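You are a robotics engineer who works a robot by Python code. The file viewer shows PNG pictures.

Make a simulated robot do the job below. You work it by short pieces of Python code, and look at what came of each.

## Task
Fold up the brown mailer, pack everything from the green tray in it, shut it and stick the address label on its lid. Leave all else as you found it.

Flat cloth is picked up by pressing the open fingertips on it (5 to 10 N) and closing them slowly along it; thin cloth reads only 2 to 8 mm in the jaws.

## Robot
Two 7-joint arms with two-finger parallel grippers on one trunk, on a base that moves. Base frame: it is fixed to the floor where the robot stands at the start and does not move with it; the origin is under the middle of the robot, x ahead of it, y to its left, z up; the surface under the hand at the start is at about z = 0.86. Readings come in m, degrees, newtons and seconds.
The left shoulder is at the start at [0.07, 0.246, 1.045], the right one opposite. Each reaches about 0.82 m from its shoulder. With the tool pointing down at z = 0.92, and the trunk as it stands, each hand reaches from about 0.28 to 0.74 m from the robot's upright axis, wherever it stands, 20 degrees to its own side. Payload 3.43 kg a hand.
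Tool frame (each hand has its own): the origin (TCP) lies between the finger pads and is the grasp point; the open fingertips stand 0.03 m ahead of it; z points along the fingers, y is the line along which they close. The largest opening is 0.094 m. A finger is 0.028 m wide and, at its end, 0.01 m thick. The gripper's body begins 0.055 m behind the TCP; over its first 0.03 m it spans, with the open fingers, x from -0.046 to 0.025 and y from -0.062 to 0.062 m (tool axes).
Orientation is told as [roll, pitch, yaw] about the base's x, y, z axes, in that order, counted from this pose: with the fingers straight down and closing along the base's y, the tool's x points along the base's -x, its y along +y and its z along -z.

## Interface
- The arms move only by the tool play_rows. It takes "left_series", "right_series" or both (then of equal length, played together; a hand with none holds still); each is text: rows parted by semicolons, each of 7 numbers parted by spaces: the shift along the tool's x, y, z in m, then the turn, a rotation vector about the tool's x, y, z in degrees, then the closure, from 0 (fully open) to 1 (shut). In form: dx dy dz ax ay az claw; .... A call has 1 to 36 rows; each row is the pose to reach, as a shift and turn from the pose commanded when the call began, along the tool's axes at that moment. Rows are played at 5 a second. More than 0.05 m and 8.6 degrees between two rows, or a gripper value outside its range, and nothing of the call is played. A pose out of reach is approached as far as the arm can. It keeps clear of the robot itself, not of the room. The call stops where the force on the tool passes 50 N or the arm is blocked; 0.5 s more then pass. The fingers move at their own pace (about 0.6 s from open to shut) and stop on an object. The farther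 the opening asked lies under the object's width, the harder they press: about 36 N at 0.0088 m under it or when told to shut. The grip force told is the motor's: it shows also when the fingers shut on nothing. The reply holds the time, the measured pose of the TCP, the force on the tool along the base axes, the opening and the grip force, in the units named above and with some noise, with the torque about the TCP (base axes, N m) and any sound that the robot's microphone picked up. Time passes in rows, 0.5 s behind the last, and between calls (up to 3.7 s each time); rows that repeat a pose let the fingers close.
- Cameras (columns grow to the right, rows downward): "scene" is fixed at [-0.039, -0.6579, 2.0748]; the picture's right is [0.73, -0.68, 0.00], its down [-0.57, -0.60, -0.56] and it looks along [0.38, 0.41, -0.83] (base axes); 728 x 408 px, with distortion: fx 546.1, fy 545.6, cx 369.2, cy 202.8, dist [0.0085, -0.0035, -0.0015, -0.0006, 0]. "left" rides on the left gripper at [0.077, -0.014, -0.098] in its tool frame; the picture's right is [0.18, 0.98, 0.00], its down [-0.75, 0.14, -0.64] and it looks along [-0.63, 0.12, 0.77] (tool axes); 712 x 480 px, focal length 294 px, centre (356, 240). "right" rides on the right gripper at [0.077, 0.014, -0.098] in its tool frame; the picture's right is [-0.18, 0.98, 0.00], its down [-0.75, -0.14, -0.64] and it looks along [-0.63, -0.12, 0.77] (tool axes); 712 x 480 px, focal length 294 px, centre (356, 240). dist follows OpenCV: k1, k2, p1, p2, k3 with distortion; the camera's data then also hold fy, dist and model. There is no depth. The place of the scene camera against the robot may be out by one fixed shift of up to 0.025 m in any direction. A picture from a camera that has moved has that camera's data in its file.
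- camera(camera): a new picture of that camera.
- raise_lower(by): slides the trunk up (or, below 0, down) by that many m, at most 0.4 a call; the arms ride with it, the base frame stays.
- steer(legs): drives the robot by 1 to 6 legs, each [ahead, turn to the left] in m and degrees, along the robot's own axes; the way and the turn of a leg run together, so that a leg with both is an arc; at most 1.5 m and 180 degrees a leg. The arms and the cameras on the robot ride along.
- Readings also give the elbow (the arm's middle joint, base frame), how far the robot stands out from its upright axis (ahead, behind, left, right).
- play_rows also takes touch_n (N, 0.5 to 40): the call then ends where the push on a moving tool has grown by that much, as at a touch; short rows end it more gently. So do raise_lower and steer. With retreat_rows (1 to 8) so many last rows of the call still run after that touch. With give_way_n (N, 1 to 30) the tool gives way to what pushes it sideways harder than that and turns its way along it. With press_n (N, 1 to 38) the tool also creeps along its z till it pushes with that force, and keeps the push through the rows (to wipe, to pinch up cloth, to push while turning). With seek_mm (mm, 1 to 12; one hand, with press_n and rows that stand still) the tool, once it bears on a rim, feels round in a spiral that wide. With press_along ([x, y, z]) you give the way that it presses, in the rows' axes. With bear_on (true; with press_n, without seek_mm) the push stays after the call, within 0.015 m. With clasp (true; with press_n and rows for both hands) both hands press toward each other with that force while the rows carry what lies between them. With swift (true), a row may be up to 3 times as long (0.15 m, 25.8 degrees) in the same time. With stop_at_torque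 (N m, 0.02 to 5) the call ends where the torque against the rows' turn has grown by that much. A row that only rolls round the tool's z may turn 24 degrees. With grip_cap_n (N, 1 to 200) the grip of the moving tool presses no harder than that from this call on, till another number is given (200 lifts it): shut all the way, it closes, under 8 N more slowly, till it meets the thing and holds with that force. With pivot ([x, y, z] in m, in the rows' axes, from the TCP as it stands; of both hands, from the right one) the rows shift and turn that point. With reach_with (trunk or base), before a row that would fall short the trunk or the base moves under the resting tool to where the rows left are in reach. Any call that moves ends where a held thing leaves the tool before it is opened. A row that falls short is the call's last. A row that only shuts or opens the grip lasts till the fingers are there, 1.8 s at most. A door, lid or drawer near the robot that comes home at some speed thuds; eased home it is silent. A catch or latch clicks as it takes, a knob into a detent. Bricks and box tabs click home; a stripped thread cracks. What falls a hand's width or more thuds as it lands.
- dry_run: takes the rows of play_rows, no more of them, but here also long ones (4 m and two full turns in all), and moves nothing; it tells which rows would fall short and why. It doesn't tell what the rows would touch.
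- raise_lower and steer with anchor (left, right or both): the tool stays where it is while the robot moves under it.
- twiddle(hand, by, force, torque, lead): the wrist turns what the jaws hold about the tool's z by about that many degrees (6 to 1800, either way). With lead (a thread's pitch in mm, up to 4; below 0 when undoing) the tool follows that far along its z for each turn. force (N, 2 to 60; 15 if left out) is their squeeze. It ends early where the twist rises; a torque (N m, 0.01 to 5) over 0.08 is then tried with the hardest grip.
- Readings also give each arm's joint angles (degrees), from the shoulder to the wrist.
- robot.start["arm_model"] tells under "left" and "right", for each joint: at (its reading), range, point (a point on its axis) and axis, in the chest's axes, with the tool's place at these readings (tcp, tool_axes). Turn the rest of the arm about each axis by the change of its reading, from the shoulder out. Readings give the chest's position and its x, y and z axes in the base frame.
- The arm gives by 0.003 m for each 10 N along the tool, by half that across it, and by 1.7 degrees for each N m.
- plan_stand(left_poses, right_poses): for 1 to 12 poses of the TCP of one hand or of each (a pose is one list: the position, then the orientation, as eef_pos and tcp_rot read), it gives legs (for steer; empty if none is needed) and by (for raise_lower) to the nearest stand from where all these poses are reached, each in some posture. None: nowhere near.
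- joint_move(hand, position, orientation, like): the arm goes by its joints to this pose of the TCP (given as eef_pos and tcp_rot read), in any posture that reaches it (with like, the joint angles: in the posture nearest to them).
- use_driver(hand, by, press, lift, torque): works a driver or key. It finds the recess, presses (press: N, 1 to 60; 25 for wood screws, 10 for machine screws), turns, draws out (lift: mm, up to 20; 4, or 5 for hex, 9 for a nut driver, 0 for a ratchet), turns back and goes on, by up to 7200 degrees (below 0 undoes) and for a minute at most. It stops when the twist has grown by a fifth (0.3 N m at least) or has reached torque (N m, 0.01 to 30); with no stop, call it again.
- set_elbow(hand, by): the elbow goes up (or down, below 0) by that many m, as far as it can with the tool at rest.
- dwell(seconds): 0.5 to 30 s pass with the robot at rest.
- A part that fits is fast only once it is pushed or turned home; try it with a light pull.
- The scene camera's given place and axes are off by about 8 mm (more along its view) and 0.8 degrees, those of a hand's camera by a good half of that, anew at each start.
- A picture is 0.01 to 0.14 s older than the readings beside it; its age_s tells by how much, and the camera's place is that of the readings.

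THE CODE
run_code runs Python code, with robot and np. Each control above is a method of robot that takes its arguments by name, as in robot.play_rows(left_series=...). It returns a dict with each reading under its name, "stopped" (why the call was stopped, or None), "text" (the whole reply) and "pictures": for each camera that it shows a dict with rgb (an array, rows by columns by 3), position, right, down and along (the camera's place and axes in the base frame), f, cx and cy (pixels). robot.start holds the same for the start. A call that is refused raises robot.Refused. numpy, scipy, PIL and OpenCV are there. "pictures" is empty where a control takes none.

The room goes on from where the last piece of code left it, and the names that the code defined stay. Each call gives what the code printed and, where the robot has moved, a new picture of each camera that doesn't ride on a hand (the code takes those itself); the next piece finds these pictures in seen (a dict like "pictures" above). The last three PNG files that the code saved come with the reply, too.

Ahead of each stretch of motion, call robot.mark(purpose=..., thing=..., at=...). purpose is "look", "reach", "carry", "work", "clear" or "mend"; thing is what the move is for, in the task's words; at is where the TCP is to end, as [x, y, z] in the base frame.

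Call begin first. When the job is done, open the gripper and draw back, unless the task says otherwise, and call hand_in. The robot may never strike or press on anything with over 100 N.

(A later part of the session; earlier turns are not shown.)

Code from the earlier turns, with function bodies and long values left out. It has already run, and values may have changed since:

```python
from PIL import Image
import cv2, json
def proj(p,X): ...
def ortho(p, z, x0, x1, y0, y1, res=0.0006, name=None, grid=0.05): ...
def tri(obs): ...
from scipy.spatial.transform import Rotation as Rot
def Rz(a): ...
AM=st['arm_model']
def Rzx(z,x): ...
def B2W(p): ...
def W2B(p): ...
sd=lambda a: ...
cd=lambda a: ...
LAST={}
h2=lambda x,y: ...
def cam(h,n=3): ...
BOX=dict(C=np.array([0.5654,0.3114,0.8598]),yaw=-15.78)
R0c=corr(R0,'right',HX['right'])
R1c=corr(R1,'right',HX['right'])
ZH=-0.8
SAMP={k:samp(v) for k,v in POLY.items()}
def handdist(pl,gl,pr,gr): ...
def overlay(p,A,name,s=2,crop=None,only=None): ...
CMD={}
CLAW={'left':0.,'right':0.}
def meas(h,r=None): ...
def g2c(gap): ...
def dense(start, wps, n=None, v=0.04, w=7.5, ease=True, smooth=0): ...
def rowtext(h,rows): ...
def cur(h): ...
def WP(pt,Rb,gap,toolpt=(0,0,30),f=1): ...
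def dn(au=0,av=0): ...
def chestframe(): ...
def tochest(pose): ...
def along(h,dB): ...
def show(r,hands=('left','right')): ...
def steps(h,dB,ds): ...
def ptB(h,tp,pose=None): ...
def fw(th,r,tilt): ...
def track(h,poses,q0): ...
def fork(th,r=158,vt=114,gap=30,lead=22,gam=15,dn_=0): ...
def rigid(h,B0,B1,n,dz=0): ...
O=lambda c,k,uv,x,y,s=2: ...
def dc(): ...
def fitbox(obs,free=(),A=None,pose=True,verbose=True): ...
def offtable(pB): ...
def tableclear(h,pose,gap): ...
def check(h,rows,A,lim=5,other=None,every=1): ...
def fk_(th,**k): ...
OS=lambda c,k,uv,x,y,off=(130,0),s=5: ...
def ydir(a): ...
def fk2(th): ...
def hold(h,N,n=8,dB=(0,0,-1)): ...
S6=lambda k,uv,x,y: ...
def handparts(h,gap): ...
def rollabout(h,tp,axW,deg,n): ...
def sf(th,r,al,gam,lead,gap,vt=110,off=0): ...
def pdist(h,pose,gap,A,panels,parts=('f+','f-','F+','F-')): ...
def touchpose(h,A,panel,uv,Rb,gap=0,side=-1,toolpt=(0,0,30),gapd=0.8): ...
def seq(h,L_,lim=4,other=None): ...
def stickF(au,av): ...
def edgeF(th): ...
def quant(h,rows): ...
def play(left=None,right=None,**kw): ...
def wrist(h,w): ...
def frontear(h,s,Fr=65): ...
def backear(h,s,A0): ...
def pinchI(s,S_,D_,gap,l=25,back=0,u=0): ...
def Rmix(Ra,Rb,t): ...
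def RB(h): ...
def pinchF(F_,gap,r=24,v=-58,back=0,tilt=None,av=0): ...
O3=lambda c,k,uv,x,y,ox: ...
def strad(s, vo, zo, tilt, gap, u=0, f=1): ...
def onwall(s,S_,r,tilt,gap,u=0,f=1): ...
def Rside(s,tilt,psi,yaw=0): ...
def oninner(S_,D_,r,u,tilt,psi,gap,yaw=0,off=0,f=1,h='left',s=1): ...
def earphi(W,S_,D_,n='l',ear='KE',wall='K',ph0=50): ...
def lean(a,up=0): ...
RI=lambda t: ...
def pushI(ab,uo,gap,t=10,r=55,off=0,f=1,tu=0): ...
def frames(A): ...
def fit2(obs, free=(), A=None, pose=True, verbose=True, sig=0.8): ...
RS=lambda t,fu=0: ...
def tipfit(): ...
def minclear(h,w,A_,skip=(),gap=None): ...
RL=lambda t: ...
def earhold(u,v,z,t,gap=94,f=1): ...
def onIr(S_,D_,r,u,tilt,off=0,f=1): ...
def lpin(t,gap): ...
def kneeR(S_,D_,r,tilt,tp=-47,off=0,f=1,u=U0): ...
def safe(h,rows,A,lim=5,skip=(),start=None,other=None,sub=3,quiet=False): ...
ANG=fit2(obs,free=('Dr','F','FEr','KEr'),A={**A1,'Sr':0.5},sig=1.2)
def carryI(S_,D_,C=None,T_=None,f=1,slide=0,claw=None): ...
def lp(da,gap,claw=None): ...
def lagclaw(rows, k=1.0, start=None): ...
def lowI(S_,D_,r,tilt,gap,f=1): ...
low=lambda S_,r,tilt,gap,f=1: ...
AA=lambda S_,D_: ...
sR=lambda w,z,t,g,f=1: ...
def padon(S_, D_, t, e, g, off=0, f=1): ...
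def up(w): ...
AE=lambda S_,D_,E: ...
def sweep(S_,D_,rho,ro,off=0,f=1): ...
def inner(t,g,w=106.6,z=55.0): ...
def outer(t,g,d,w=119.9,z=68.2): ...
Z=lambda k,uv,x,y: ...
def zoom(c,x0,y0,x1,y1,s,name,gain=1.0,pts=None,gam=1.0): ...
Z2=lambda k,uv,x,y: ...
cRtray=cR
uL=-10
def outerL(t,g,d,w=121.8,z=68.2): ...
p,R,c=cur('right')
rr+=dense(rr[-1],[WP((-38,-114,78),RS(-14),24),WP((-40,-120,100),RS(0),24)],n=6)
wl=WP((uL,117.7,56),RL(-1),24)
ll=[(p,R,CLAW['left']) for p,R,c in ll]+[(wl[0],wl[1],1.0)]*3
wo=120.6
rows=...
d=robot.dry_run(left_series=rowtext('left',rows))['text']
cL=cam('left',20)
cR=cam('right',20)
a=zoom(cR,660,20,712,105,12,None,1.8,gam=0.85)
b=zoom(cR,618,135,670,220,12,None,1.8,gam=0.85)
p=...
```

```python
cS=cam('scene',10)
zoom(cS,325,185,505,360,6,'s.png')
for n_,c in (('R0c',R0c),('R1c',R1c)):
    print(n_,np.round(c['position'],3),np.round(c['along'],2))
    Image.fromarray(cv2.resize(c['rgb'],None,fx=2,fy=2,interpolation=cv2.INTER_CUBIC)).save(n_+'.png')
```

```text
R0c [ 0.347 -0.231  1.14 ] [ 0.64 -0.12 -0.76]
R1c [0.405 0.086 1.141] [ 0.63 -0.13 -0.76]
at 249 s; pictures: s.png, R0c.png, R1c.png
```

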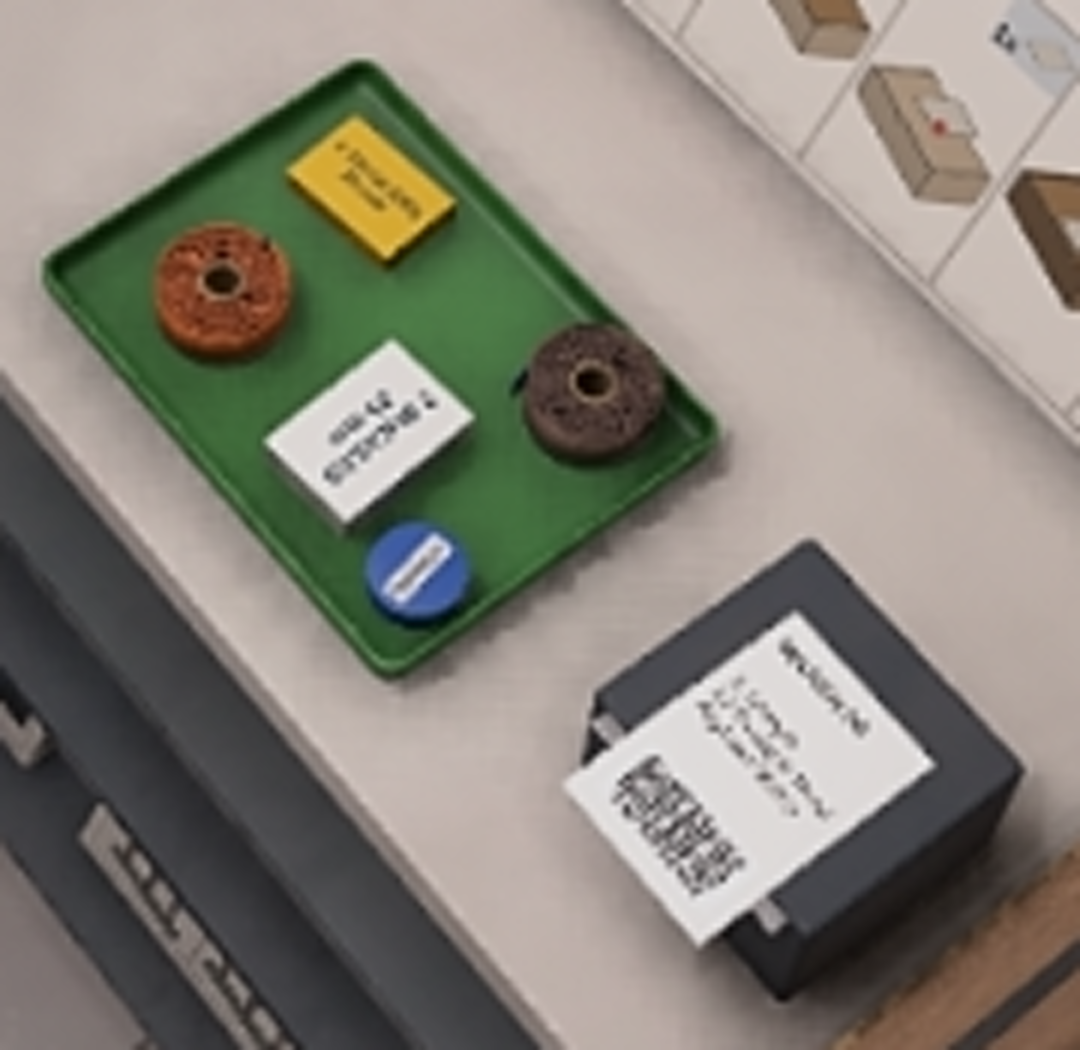

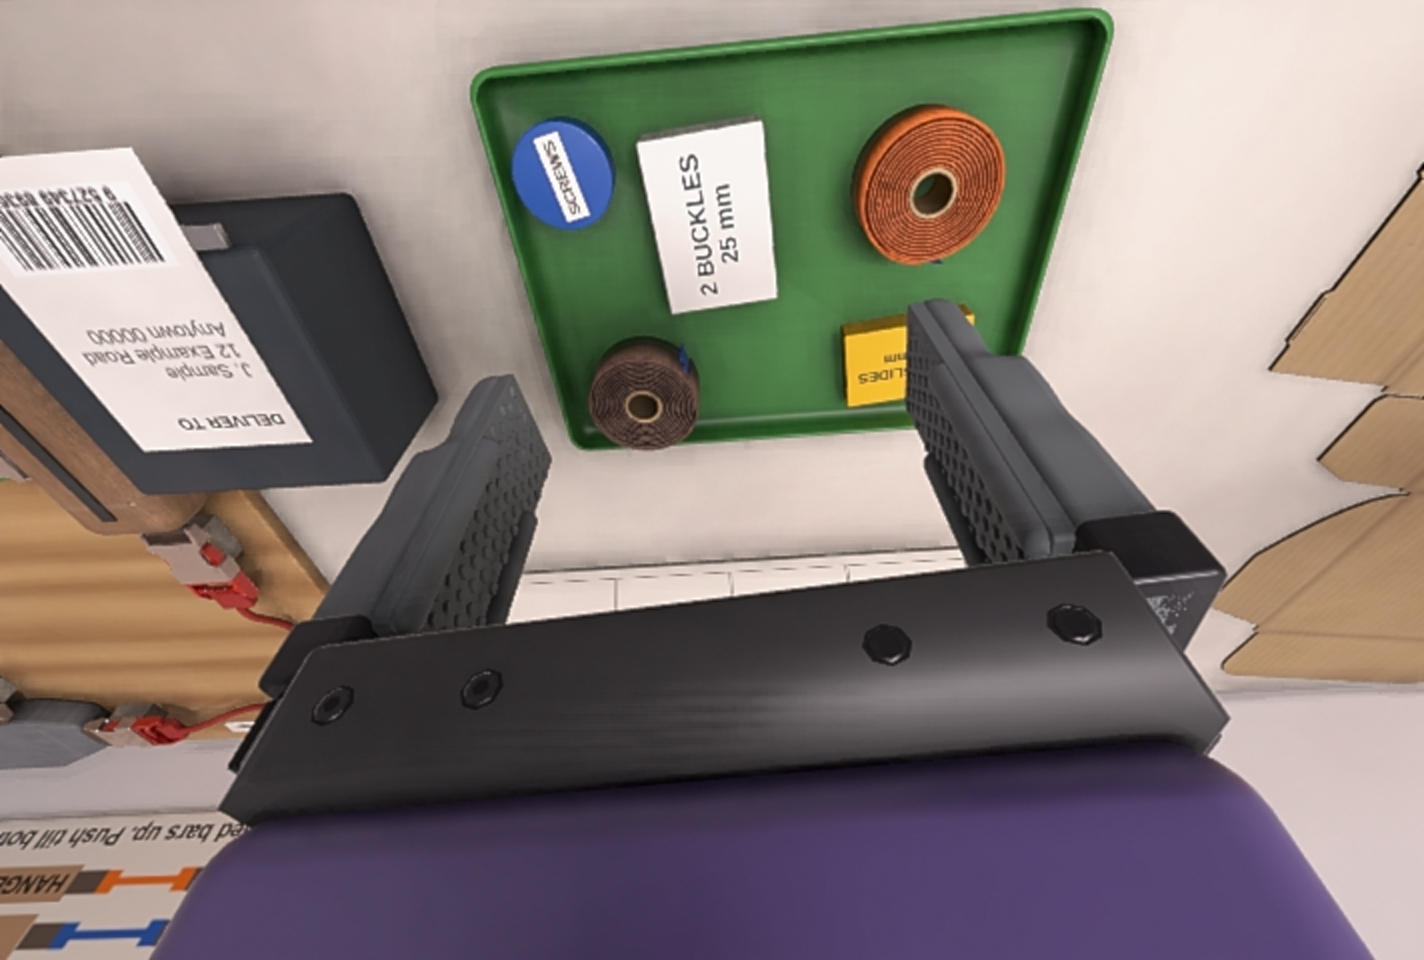

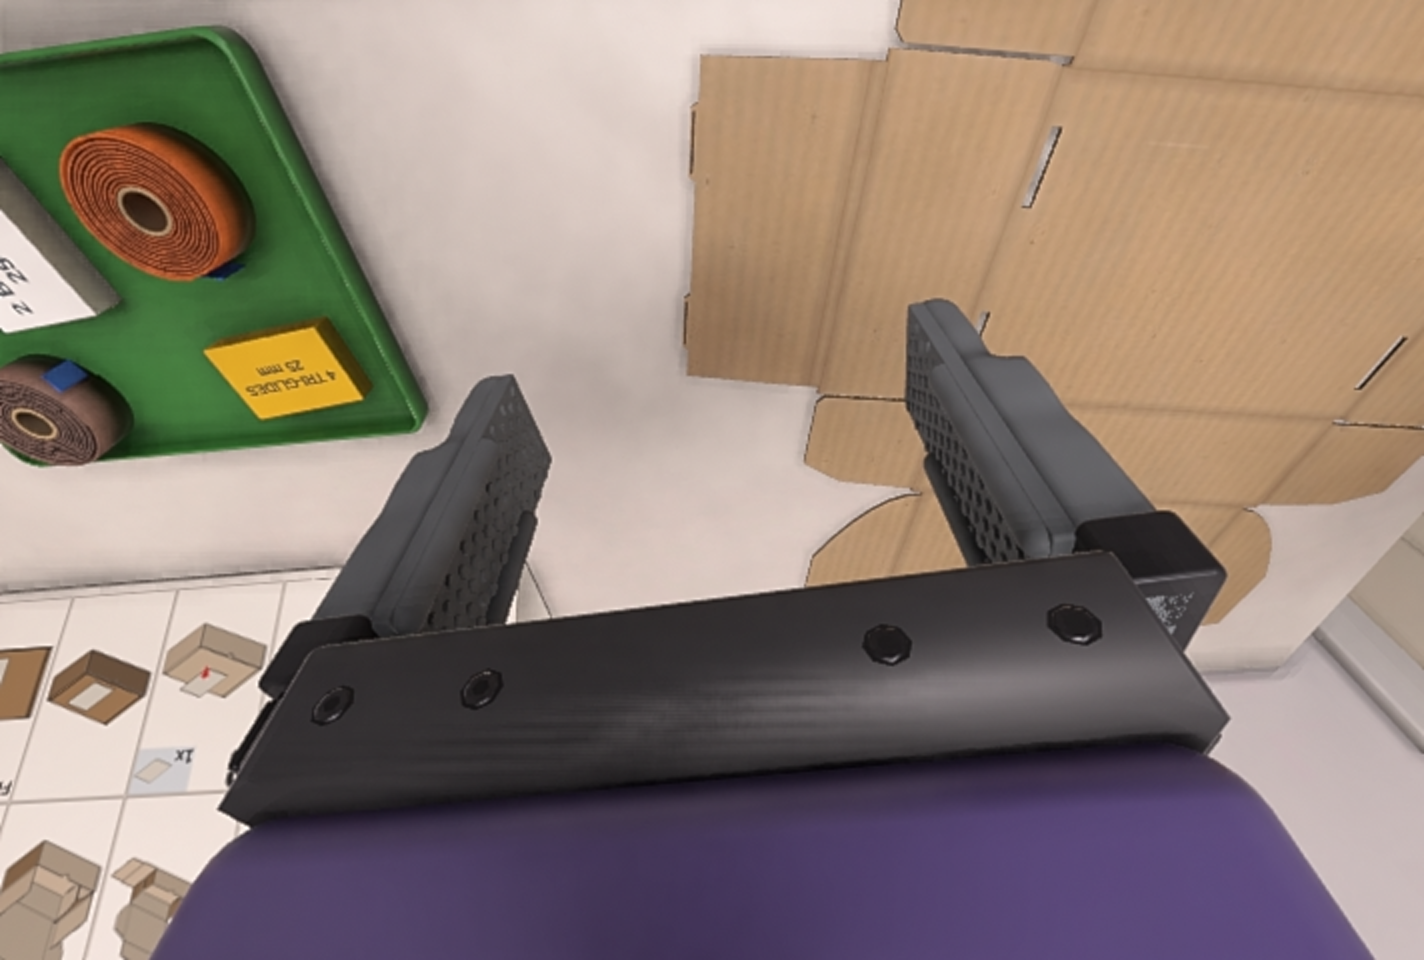

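```python
S=lambda x,y:(cS,325+x/6,185+y/6)
A0=lambda x,y:(R0c,x/2,y/2);A1=lambda x,y:(R1c,x/2,y/2);AT=lambda x,y:(cRtray,x/2,y/2)
pts={'orange':[S(221,279),A0(933,192),A1(144,210)],'brown':[S(591,381),A0(644,406),A1(33,423)],'tin':[S(418,569),A0(561,177)],
'w_fl':[S(263,441),A0(762,121)],'w_fr':[S(343,523),A0(637,143)],'w_br':[S(476,416),A0(672,314),A1(4,331)],'w_bl':[S(392,339),A0(777,297),A1(97,314)],
'y_fl':[S(287,172),A1(312,326),AT(162,334)],'y_fr':[S(384,261),A0(842,335),A1(205,351),AT(90,331)],'y_br':[S(456,202),A0(847,406),A1(258,419),AT(146,396)],'y_bl':[S(357,113),A1(364,399),AT(222,404)],
'tray_fl':[S(46,266),A0(1108,13),A1(226,28)],'tray_fr':[S(387,673),A0(476,73)],'tray_br':[S(719,424),A0(576,445)],'tray_bl':[S(364,60),A1(416,430),AT(268,438)],
'lab_fl':[S(563,786),A0(132,148)],'lab_bl':[S(796,609),A0(313,442)],'lab_br':[S(937,765),A0(144,451)],'bar_l':[S(609,713),A0(219,222)],'disp_bl':[S(811,538),A0(385,481)]}
P3={}
for k,o in pts.items():
    X,e=tri(o);P3[k]=X;print(k,np.round(X,4),e)
print('white',np.linalg.norm(P3['w_fl']-P3['w_fr']),np.linalg.norm(P3['w_fl']-P3['w_bl']),'yellow',np.linalg.norm(P3['y_fl']-P3['y_fr']),np.linalg.norm(P3['y_fl']-P3['y_bl']))
ortho(R0c,0.887,0.33,0.58,-0.38,-0.06,0.0003,'o.png',0.02)
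```

```text
orange [ 0.427  -0.1529  0.8868] [0.0017 0.0012 0.001 ]
brown [ 0.5033 -0.2932  0.8873] [0.0016 0.001  0.0009]
tin [ 0.3955 -0.3006  0.8793] [0.0007 0.0007]
w_fl [ 0.3899 -0.218   0.8831] [0.0001 0.0001]
w_fr [ 0.3882 -0.2665  0.8817] [0.0003 0.0003]
w_br [ 0.4604 -0.2691  0.8797] [0.0018 0.0006 0.0016]
w_bl [ 0.4621 -0.2194  0.8787] [0.0014 0.0009 0.001 ]
y_fl [ 0.4897 -0.1274  0.8746] [0.0013 0.0008 0.0007]
y_fr [ 0.4894 -0.1892  0.8742] [0.0014 0.0017 0.0007 0.0004]
y_br [ 0.5307 -0.1897  0.8759] [0.0017 0.0008 0.0006 0.0006]
y_bl [ 0.5326 -0.1268  0.8745] [0.0019 0.0012 0.001 ]
tray_fl [ 0.3827 -0.089   0.8704] [0.0029 0.0012 0.0023]
tray_fr [ 0.357  -0.3216  0.8724] [0.001 0.001]
tray_br [ 0.53   -0.3403  0.8769] [0.0028 0.0028]
tray_bl [ 0.5548 -0.1093  0.8752] [0.0015 0.0009 0.0017]
lab_fl [ 0.3525 -0.4155  0.9318] [0.0004 0.0004]
lab_bl [ 0.4659 -0.4284  0.934 ] [0.0013 0.0013]
lab_br [ 0.4566 -0.5053  0.933 ] [0.0011 0.0011]
bar_l [ 0.3813 -0.4069  0.9314] [0.0047 0.0047]
disp_bl [ 0.4941 -0.4122  0.9311] [0.0011 0.0011]
white 0.048565647325829304 0.07240364145301699 yellow 0.06179318552654786 0.04288664669454217
at 249 s; pictures: o.png
```

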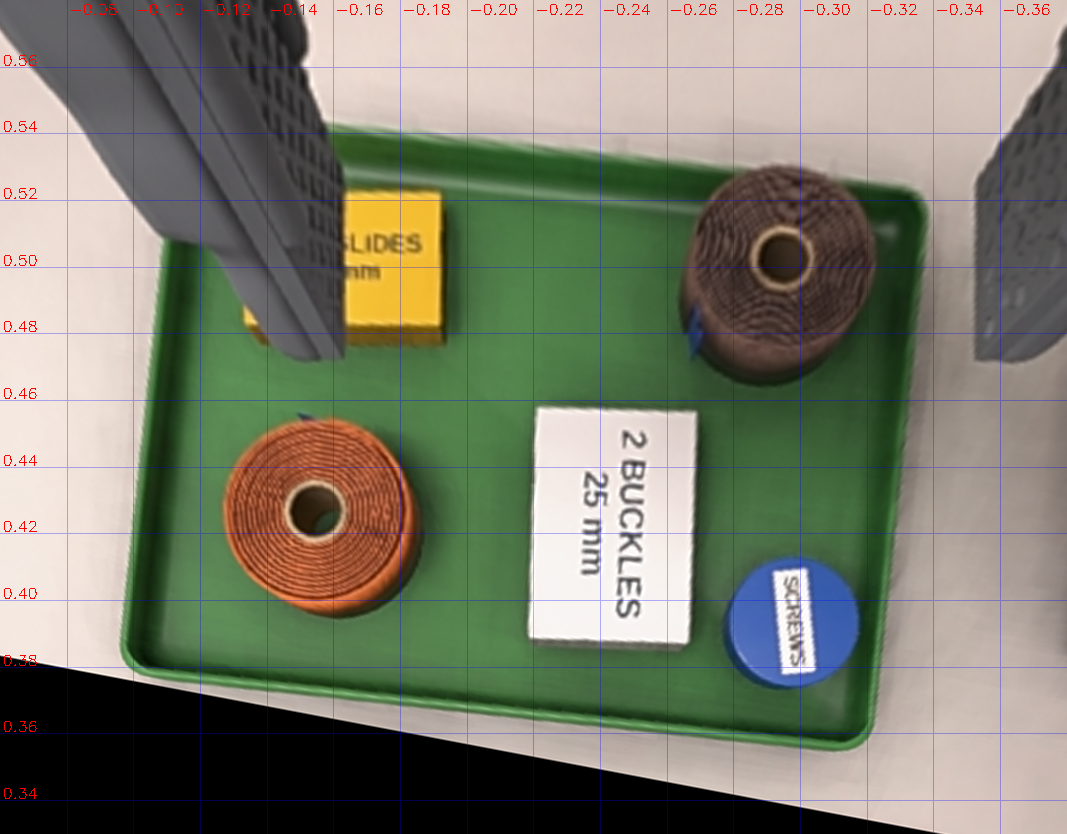

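```python
a=ortho(R0c,0.8735,0.34,0.45,-0.35,-0.24,0.00016,None,0.01);b=ortho(R0c,0.879,0.34,0.45,-0.35,-0.24,0.00016,None,0.01)
Image.fromarray(np.hstack([a,b])).save('o.png')
a=ortho(cS,0.8735,0.33,0.58,-0.37,-0.07,0.0003,'o2.png',0.02)
a=ortho(R1c,0.8745,0.46,0.58,-0.22,-0.08,0.00016,'o3.png',0.01)
```

```text
at 249 s; pictures: o.png, o2.png, o3.png
```

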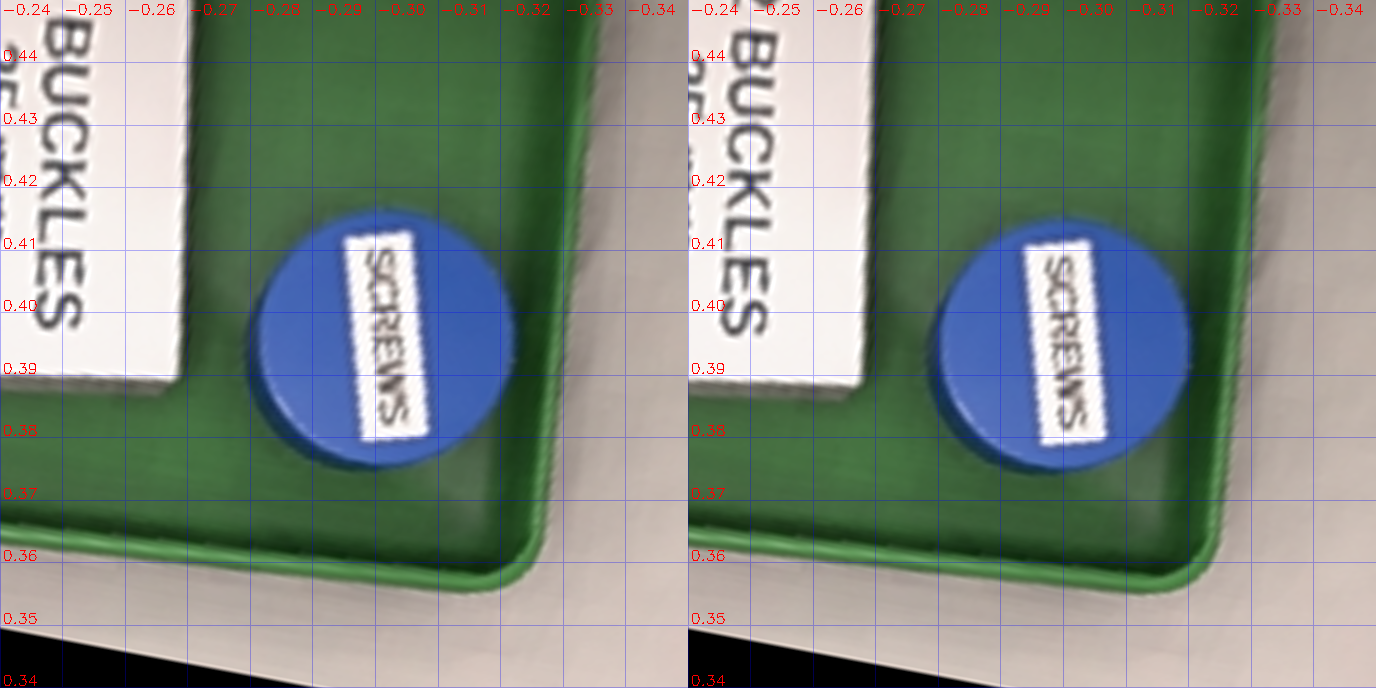

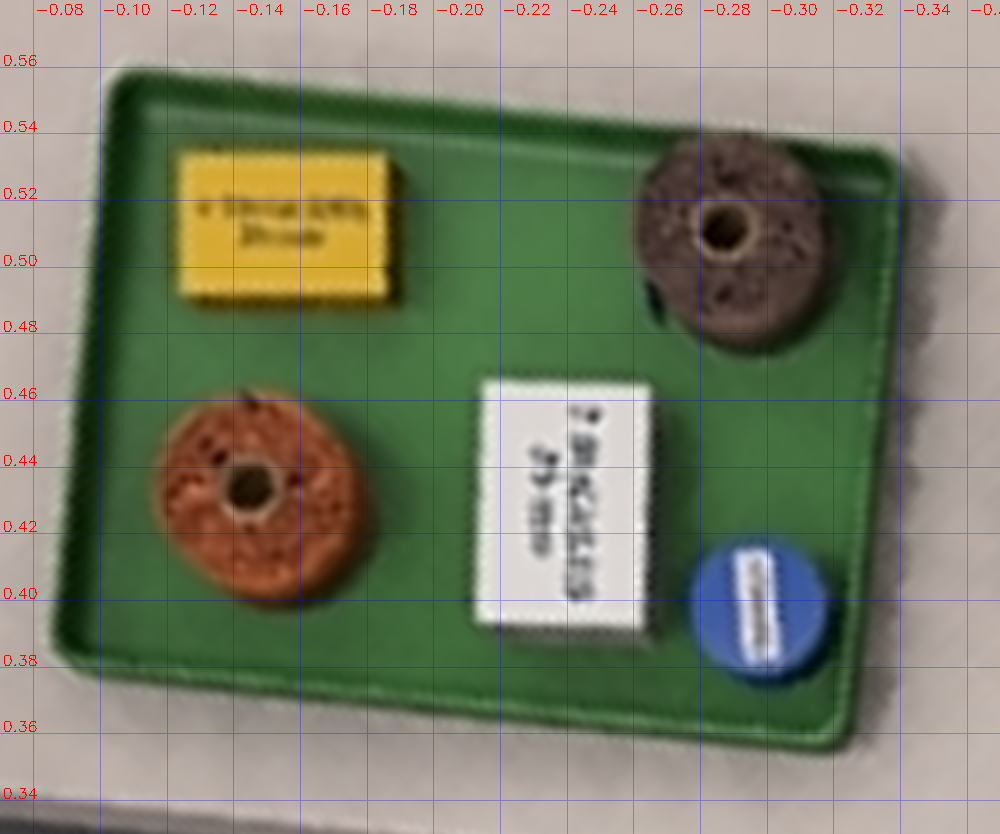

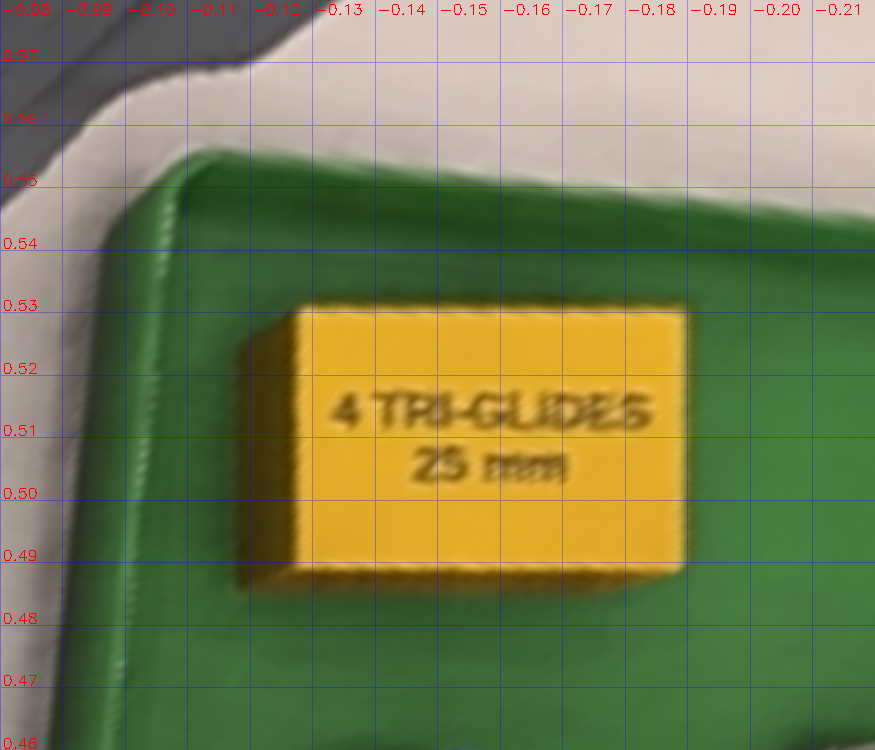

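```python
from scipy.interpolate import BSpline
def flow(start,ctrl,end,rot=(0.1,0.85),clw=(0.1,0.6),vmax=0.044,acc=0.011,wmax=7.6,v0=0.0,v1=0.0):
    # smooth path: B-spline through control points; turn and claw change over the given shares of the way
    P_=np.array([start[0]]+list(ctrl)+[end[0]]);k=min(3,len(P_)-1)
    kn=np.r_[[0]*k,np.linspace(0,1,len(P_)-k+1),[1]*k];X=BSpline(kn,P_,k)(np.linspace(0,1,600))
    s=np.r_[0,np.cumsum(np.linalg.norm(np.diff(X,axis=0),axis=1))];L=s[-1];sg=np.linspace(0,L,400)
    X=np.array([np.interp(sg,s,X[:,i]) for i in range(3)]).T;ds=L/399
    sm=lambda x,ab:(lambda t:0.6*t+0.4*t*t*(3-2*t))(np.clip((x-ab[0])/(ab[1]-ab[0]),0,1))
    ang=np.degrees(Rot.from_matrix(end[1]@start[1].T).magnitude());fr=sm(sg/L,rot)
    kap=np.linalg.norm(np.gradient(np.gradient(X,ds,axis=0),ds,axis=0),axis=1)
    v=np.minimum(np.minimum(vmax,np.sqrt(1.6*acc/np.maximum(kap,1e-6))),wmax/np.maximum(ang*np.gradient(fr,ds),1e-6))
    v[0]=max(v0,1e-4);v[-1]=max(v1,1e-4)
    for i in range(1,400): v[i]=min(v[i],np.sqrt(v[i-1]**2+2*acc*ds))
    for i in range(398,-1,-1): v[i]=min(v[i],np.sqrt(v[i+1]**2+2*acc*ds))
    t=np.r_[0,np.cumsum(2*ds/(v[1:]+v[:-1]))];n=int(np.ceil(t[-1]));out=[]
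    for x in np.interp(np.arange(1,n+1)*t[-1]/n,t,sg):
        out.append((np.array([np.interp(x,sg,X[:,i]) for i in range(3)]),Rmix(start[1],end[1],float(sm(x/L,rot))),start[2]+(end[2]-start[2])*float(sm(x/L,clw))))
    return out
def TP(p,yaw,tilt,gap):
    R=Rz(yaw)@RS(0,tilt);return (np.array(p,float)-0.03*R[:,2],R,g2c(gap))
def wingpose(s,al,W,gap,d=113,h=31,psi=30,back=0,f=1):
    n='l' if s>0 else 'r';A_={**ANG,'L':180-al-ANG['K'],'W'+n:W};T=frames(A_)['W'+n]
    P_=(T@np.array([146.5+d+back*cd(psi),s*(107.5+h+back*sd(psi)),ZH,1]))[:3]
    Rb=Rzx(T[:3,:3]@np.array([-cd(psi),-s*sd(psi),0]),T[:3,:3]@np.array([-sd(psi),s*cd(psi),0]))
    return WP(P_,Rb,gap,f=f)
ANG.update({'Sl':88.5,'Dl':179,'Sr':88.5,'Dr':179,'Er':0,'El':0,'F':89.6,'K':90,'L':-1})
ITEM={'orange':dict(c=(0.427,-0.154),w=55,yaw=0,tilt=14,z=0.8695,uv=(40,45)),'brown':dict(c=(0.503,-0.294),w=54,yaw=-6,tilt=14,z=0.8695,uv=(40,-45)),
      'white':dict(c=(0.425,-0.2433),w=49,yaw=-1.7,tilt=0,z=0.866,uv=(-25,60)),'yellow':dict(c=(0.5105,-0.1585),w=62,yaw=0,tilt=0,z=0.865,uv=(-36,-55)),'tin':dict(c=(0.3955,-0.300),w=40.5,yaw=84,tilt=0,z=0.866,uv=(-25,5))}
p,R,c=cur('left')
l0=[(p+np.array([0,0,0.003]),R,1.0),(p+np.array([0,0,0.006]),R,g2c(24)),(p+np.array([0,0,0.007]),R,g2c(24))]
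wg=wingpose(1,91,0,24);Rw=Rz(8.2)@wg[1]
endL=(B2W((-35,215,115))-0.03*Rw[:,2],Rw,g2c(24))
ll=l0+flow(l0[-1],[l0[-1][0]-0.03*R[:,2],l0[-1][0]-0.06*R[:,2]+np.array([-0.005,0.02,0])],endL,rot=(0.2,1.0),acc=0.009)
safe('left',ll[3:],ANG,6,start=ll[2])
o=ITEM['orange'];endR=TP((o['c'][0]-0.008,o['c'][1],0.925),o['yaw'],o['tilt'],68)
rr=flow(cur('right'),[cur('right')[0]+np.array([-0.01,-0.10,0.015]),endR[0]+np.array([-0.005,0.02,0.045])],endR)
safe('right',rr,ANG,8)
print(len(ll),len(rr));play(left=ll,right=rr,dry=True)
print(track('left',ll[::4]+[ll[-1]],LAST['left_joint angles']))
```

```text
16 rows [((4.5, np.float64(0.3), 24), ('f-', 'Il'))]
12 rows []
19 12
dry 19 rows: every row is in reach
[([124, -14, 40, 54, -9, -103, 69], np.float64(0.1)), ([126, -15, 41, 52, -6, -106, 69], np.float64(0.0)), ([135, 2, 46, 73, -17, -88, 43], np.float64(0.0)), ([132, 21, 54, 84, -26, -78, 13], np.float64(0.0)), ([123, 36, 64, 84, -21, -82, -20], np.float64(0.0)), ([119, 39, 67, 82, -18, -86, -30], np.float64(0.0))]
at 249 s; pictures: scene
```

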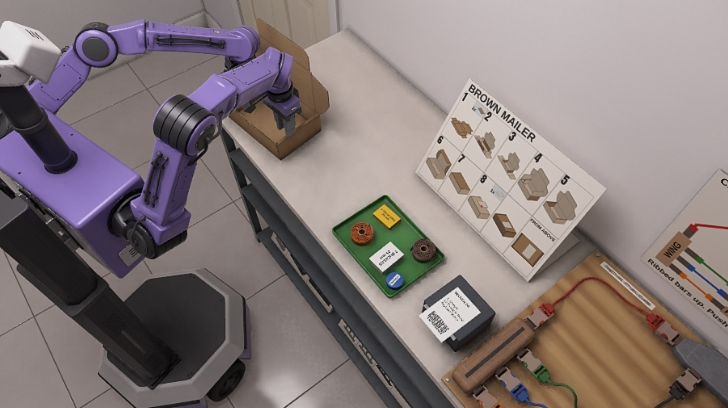

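```python
robot.mark(purpose='reach',thing='orange roll from the green tray',at=np.round(rr[-1][0],3).tolist())
r=play(left=ll,right=rr)
cR=cam('right',8);cL=cam('left',8);cS=cam('scene',6)
def circ(c,r_,z): return [(c[0]+r_*cd(a),c[1]+r_*sd(a),z) for a in range(0,360,10)]
def rect(c,lx,ly,yaw,z): return [tuple(np.array([c[0],c[1],z])+Rz(yaw)@np.array([a*lx/2,b*ly/2,0])) for a,b in [(x,y) for x in np.linspace(-1,1,7) for y in (-1,1)]+[(x,y) for y in np.linspace(-1,1,7) for x in (-1,1)]]
def itempts(): return circ(ITEM['orange']['c'],0.0275,0.887)+circ(ITEM['brown']['c'],0.027,0.887)+circ(ITEM['tin']['c'],0.02025,0.879)+rect(ITEM['white']['c'],0.072,0.049,-1.7,0.881)+rect(ITEM['yellow']['c'],0.042,0.062,0,0.8745)
zoom(cR,0,0,712,480,2,'r.png',pts=itempts());overlay(cL,ANG,'l.png',2);overlay(cS,ANG,'s.png',5,(130,0,370,180))
```

```text
t 254.4 stopped: None
  >> stops so far: 1, the hardest at 82 N
  left tipB [-36.8 213.1 116.2] [ -1.3 -29.9 -79.1] F_B [ 0.4 -0.8  0.2] T [-0.01, -0.02, -0.02] gap 0.0242 0.0 q [116, 40, 72, 83, -20, -87, -27]
  right tipB [-102.3 -453.6   62. ] [  0.4 -13.8  -0.1] F_B [0.2 0.6 0.7] T [-0.01, -0.02, 0.02] gap 0.0674 0.0 q [148, 109, 58, 110, -52, -133, 62]
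  err left [-0.8 -1.3  1.4] [-0.01  0.13  0.08]
  err right [-0.   0.9 -1.9] [ 0.43  0.2  -0.11]
at 254 s; pictures: scene, r.png, l.png, s.png
```

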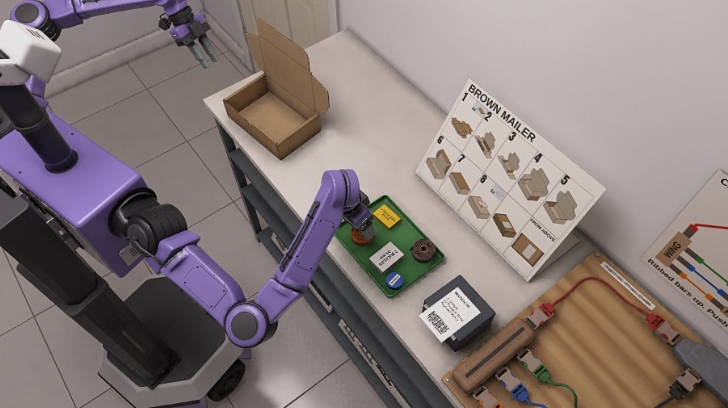

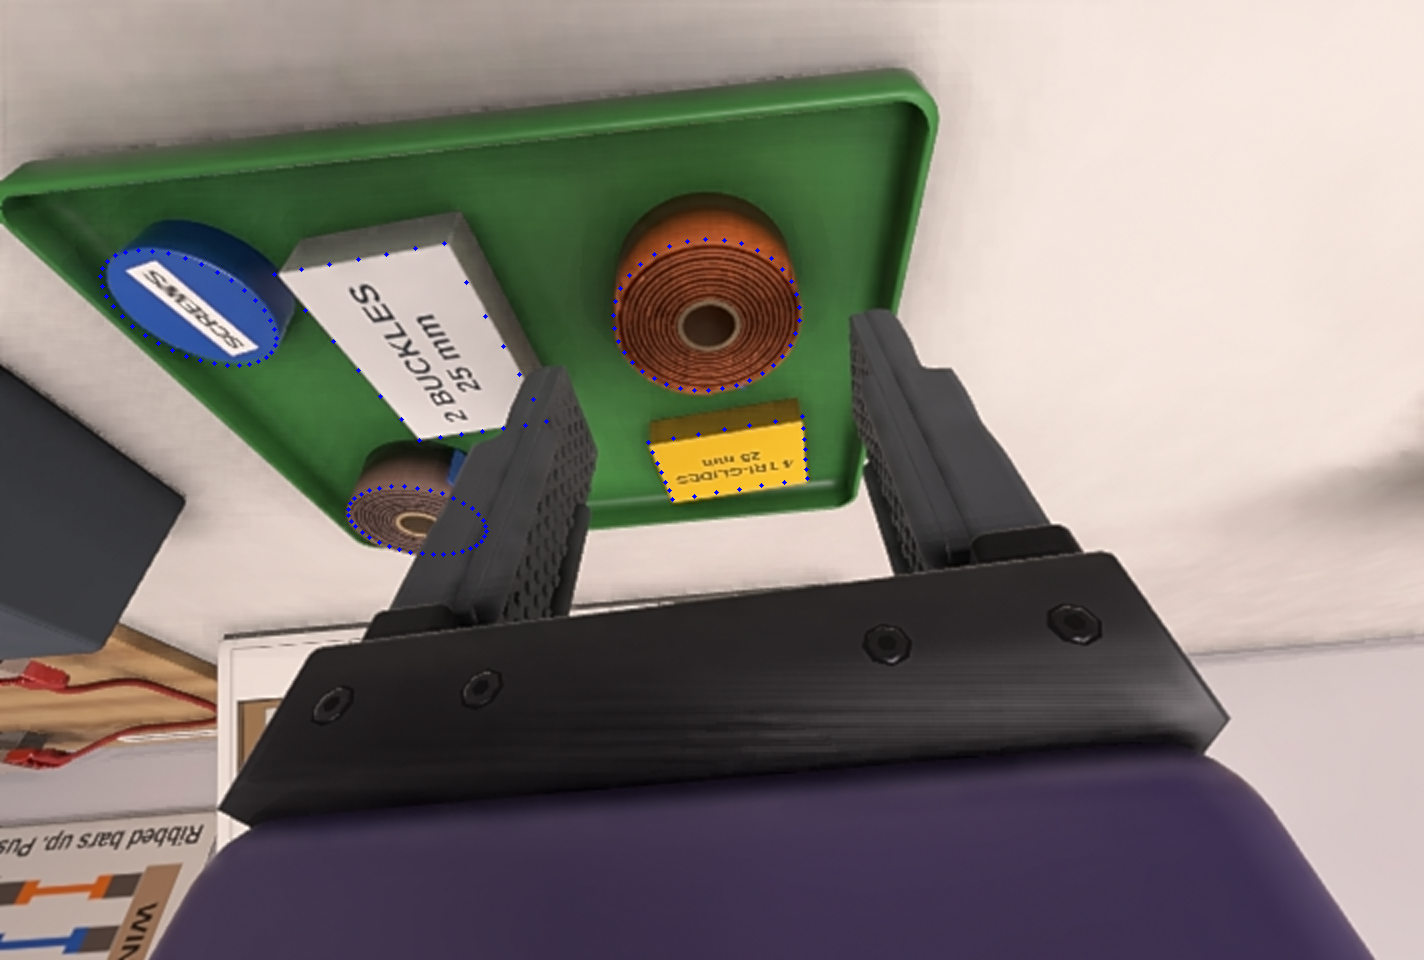

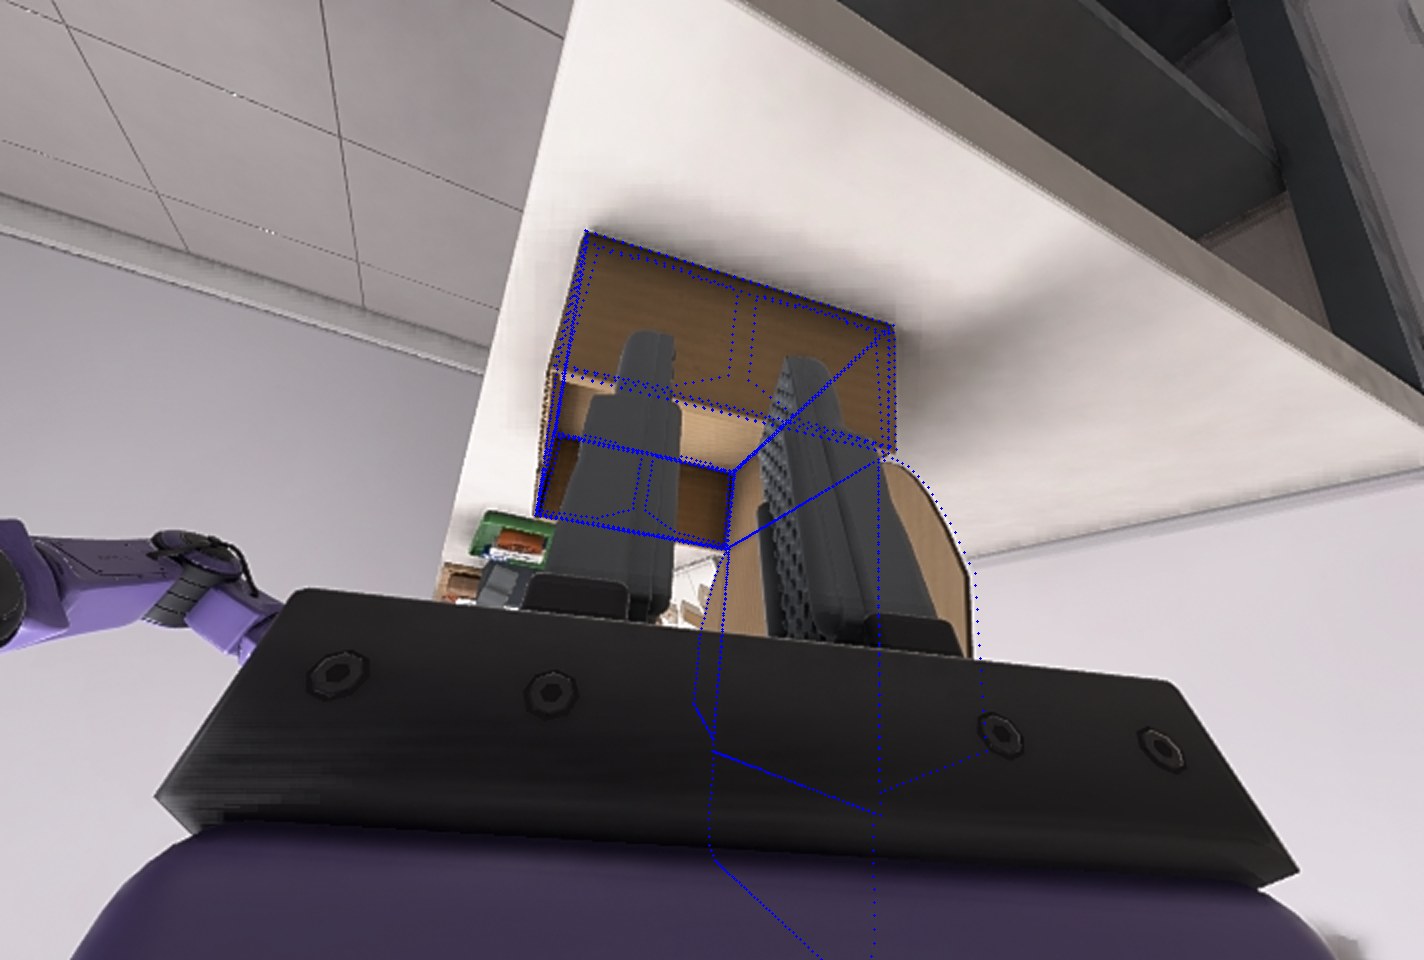

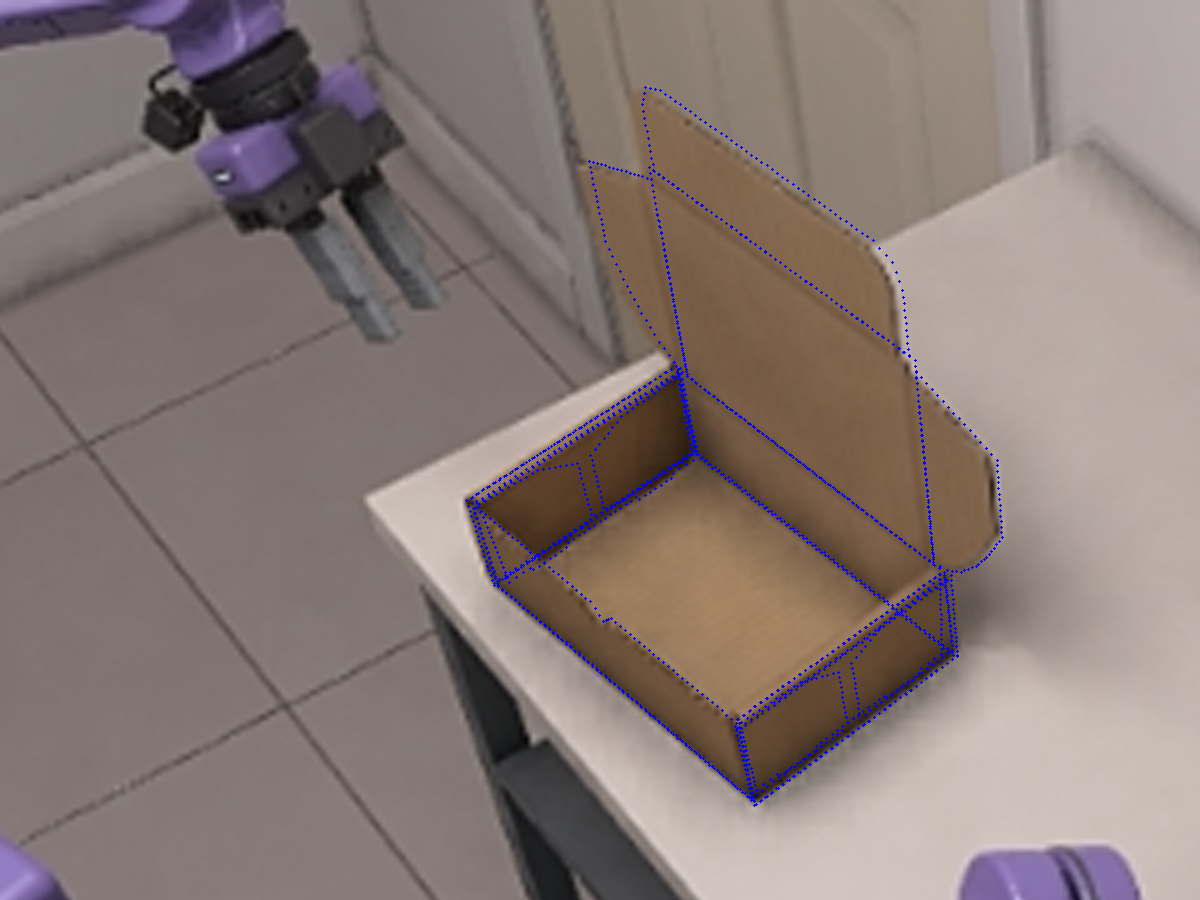

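```python
ANG.update({'L':1.5})
def tipW(w): return w[0]+0.03*w[1][:,2]
def grasp(name,op=None):
    o=ITEM[name];return TP((*o['c'],o['z']),o['yaw'],o['tilt'],op or o['w']+12)
def resync(h):
    m=meas(h);m2=meas(h);CMD[h]=((m[0]+m2[0])/2,Rmix(m[1],m2[1],0.5))
def pick(name,rows):
    o=ITEM[name];g=rows[-1];rows=rows+[(g[0],g[1],g2c(o['w']-6))]*3
    robot.mark(purpose='reach',thing=name+' item from the green tray',at=np.round(g[0],3).tolist())
    r=play(right=rows,sync=0);o['held']=meas('right',r);o['gap']=r['right_finger_gap']*1000
    print('tip',np.round(tipW(o['held']),4));return abs(o['gap']-o['w'])<5 and r['right_grasp_force']>6
def carryrows(name,yawB=0,zc=1.005,dz=0.0005):
    o=ITEM[name];s=cur('right');u,v=o['uv']
    off=tipW(s)[2]-tipW(o['held'])[2]
    e=TP((*B2W((u,v,0))[:2],tipW(s)[2]-0.0008+dz),BOX['yaw']+yawB,o['tilt'],0);e=(e[0],e[1],s[2])
    up_=lambda w,z,b=0:np.array([w[0][0]-b,w[0][1],z])
    return flow(s,[up_(s,0.95),up_(s,zc+0.03)+np.array([0,0.03,0]),up_(e,zc+0.04,0.025)+np.array([0,-0.05,0]),up_(e,zc+0.02,0.012),up_(e,0.94,0.003)],e,rot=(0.15,0.8),acc=0.010)
def itemclear(name,rows):
    o=ITEM[name];best=(99,);T=frames(ANG);rad=o.get('rad',o['w']/2+1)
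    R_=[cur('right')]+rows
    for i in range(len(rows)):
        for s in (0.25,0.5,0.75,1):
            p=W2B(tipW(R_[i])*(1-s)+tipW(R_[i+1])*s);z0=p[2]-(o['z']-0.862)*1000
            for k in ('Sr','Mr','Ir','F','K','L','Wr','Il'):
                Q=(SAMP[k]@T[k].T)[:,:3];dr=np.maximum(np.linalg.norm(Q[:,:2]-p[:2],axis=1)-rad,0);dzz=np.maximum(np.maximum(z0-Q[:,2],Q[:,2]-z0-25),0)
                best=min(best,(round(float(np.hypot(dr,dzz).min()),1),k,i+s))
    return best
resync('right');print(LAST['right_elbow'])
g=grasp('orange',68)
rows=dense(cur('right'),[g],n=5);rows=[(p,R,CLAW['right']) for p,R,c in rows]
ok=pick('orange',rows)
if ok:
    rows=carryrows('orange',dz=-0.002);safe('right',rows,ANG,8);print(itemclear('orange',rows));play(right=rows,dry=True)
    print([np.round(ptB('right',(0,0,30),w)).astype(int).tolist() for w in rows])
```

```text
[0.0694, -0.1989, 0.9792]
t 256.7 stopped: None
  >> left_mean force: [-0.12, -0.03, 0.07]
  >> right_mean force: [-0.21, -0.04, 0.0]
  >> stops so far: 1, the hardest at 82 N
  left tipB [-36.3 215.2 115.3] [ -1.3 -29.9 -79.1] F_B [ 0.1  0.5 -0.2] T [-0.02, -0.02, 0.02] gap 0.0242 0.1 q [116, 40, 72, 83, -20, -88, -27]
  right tipB [ -95.7 -454.8    8.8] [  0.2 -14.1   0.4] F_B [0.1 0.6 0.1] T [0.01, 0.01, 0.01] gap 0.0548 23.5 q [150, 113, 50, 110, -64, -124, 54]
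  err right [-1.1 -0.1 -0.1] [ 0.21 -0.11  0.38]
tip [ 0.4259 -0.154   0.8694]
22 rows [((3.0, np.float64(22.0), 49), ('f+', 'B')), ((3.0, np.float64(22.0), 49), ('f-', 'B')), ((3.6, np.float64(22.0), 49), ('f+', 'table'))]
(8.2, 'K', 22)
dry 22 rows: every row is in reach
[[-95, -455, 13], [-95, -454, 28], [-94, -450, 51], [-92, -435, 81], [-86, -406, 107], [-77, -367, 124], [-68, -326, 134], [-57, -285, 140], [-47, -243, 144], [-37, -202, 147], [-26, -160, 149], [-15, -118, 150], [-5, -76, 150], [6, -35, 149], [16, 1, 145], [23, 26, 135], [28, 38, 115], [33, 43, 82], [37, 45, 49], [39, 45, 25], [40, 45, 10], [40, 45, 6]]
at 257 s; pictures: scene
```

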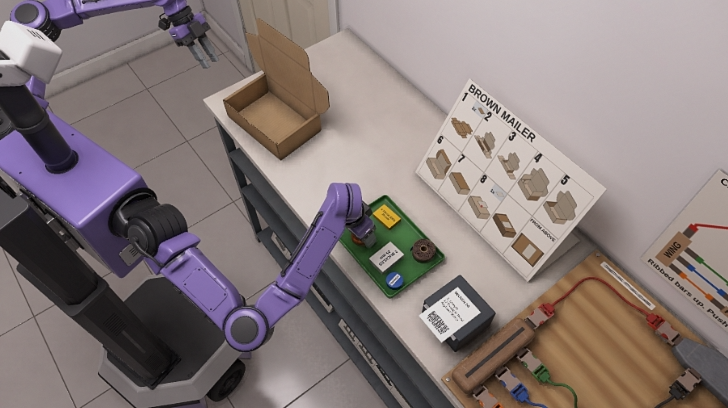

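```python
def carry(name,**kw):
    rows=carryrows(name,**kw);s=safe('right',rows,ANG,6,skip=('B',),quiet=True);s=[x for x in s if x[1][1]!='table'];ic=itemclear(name,rows);print(len(rows),s,ic)
    d=robot.dry_run(right_series=rowtext('right',rows))['text']
    if 'every row' not in d or ic[0]<4 or (s and s[0][0][0]<3): print('NOT PLAYED',d);return None
    robot.mark(purpose='carry',thing=name+' item into the mailer',at=np.round(rows[-1][0],3).tolist())
    r=play(right=rows,sync=0);m=meas('right',r);o=ITEM[name]
    o['rest']=(tipW(m)[2]-(tipW(o['held'])[2]-0.0008))*1000;print('above floor mm',round(o['rest'],1));return r
r=carry('orange',zc=0.975,dz=-0.001)
cR=cam('right',4);overlay(cR,ANG,'r.png',2,only=['B','F','K','Sl','Sr','L'])
```

```text
21 [] (8.2, 'K', 21)
t 261.4 stopped: None
  >> stops so far: 1, the hardest at 82 N
  left tipB [-36.7 215.3 115.6] [ -1.3 -29.9 -79.1] F_B [ 0.2 -0.6 -0.9] T [0.01, 0.0, -0.03] gap 0.0242 0.0 q [116, 40, 72, 83, -20, -87, -27]
  right tipB [37.9 43.9  7.1] [  0.  -14.2   2. ] F_B [-0.  -1.   3.4] T [0.08, -0.02, 0.04] gap 0.0548 22.8 q [116, 17, 59, 80, -51, -80, 87]
  err right [-2.3 -0.5 -0.6] [-0.04 -0.17 -0.05]
above floor mm -1.5
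at 261 s; pictures: scene, r.png
```

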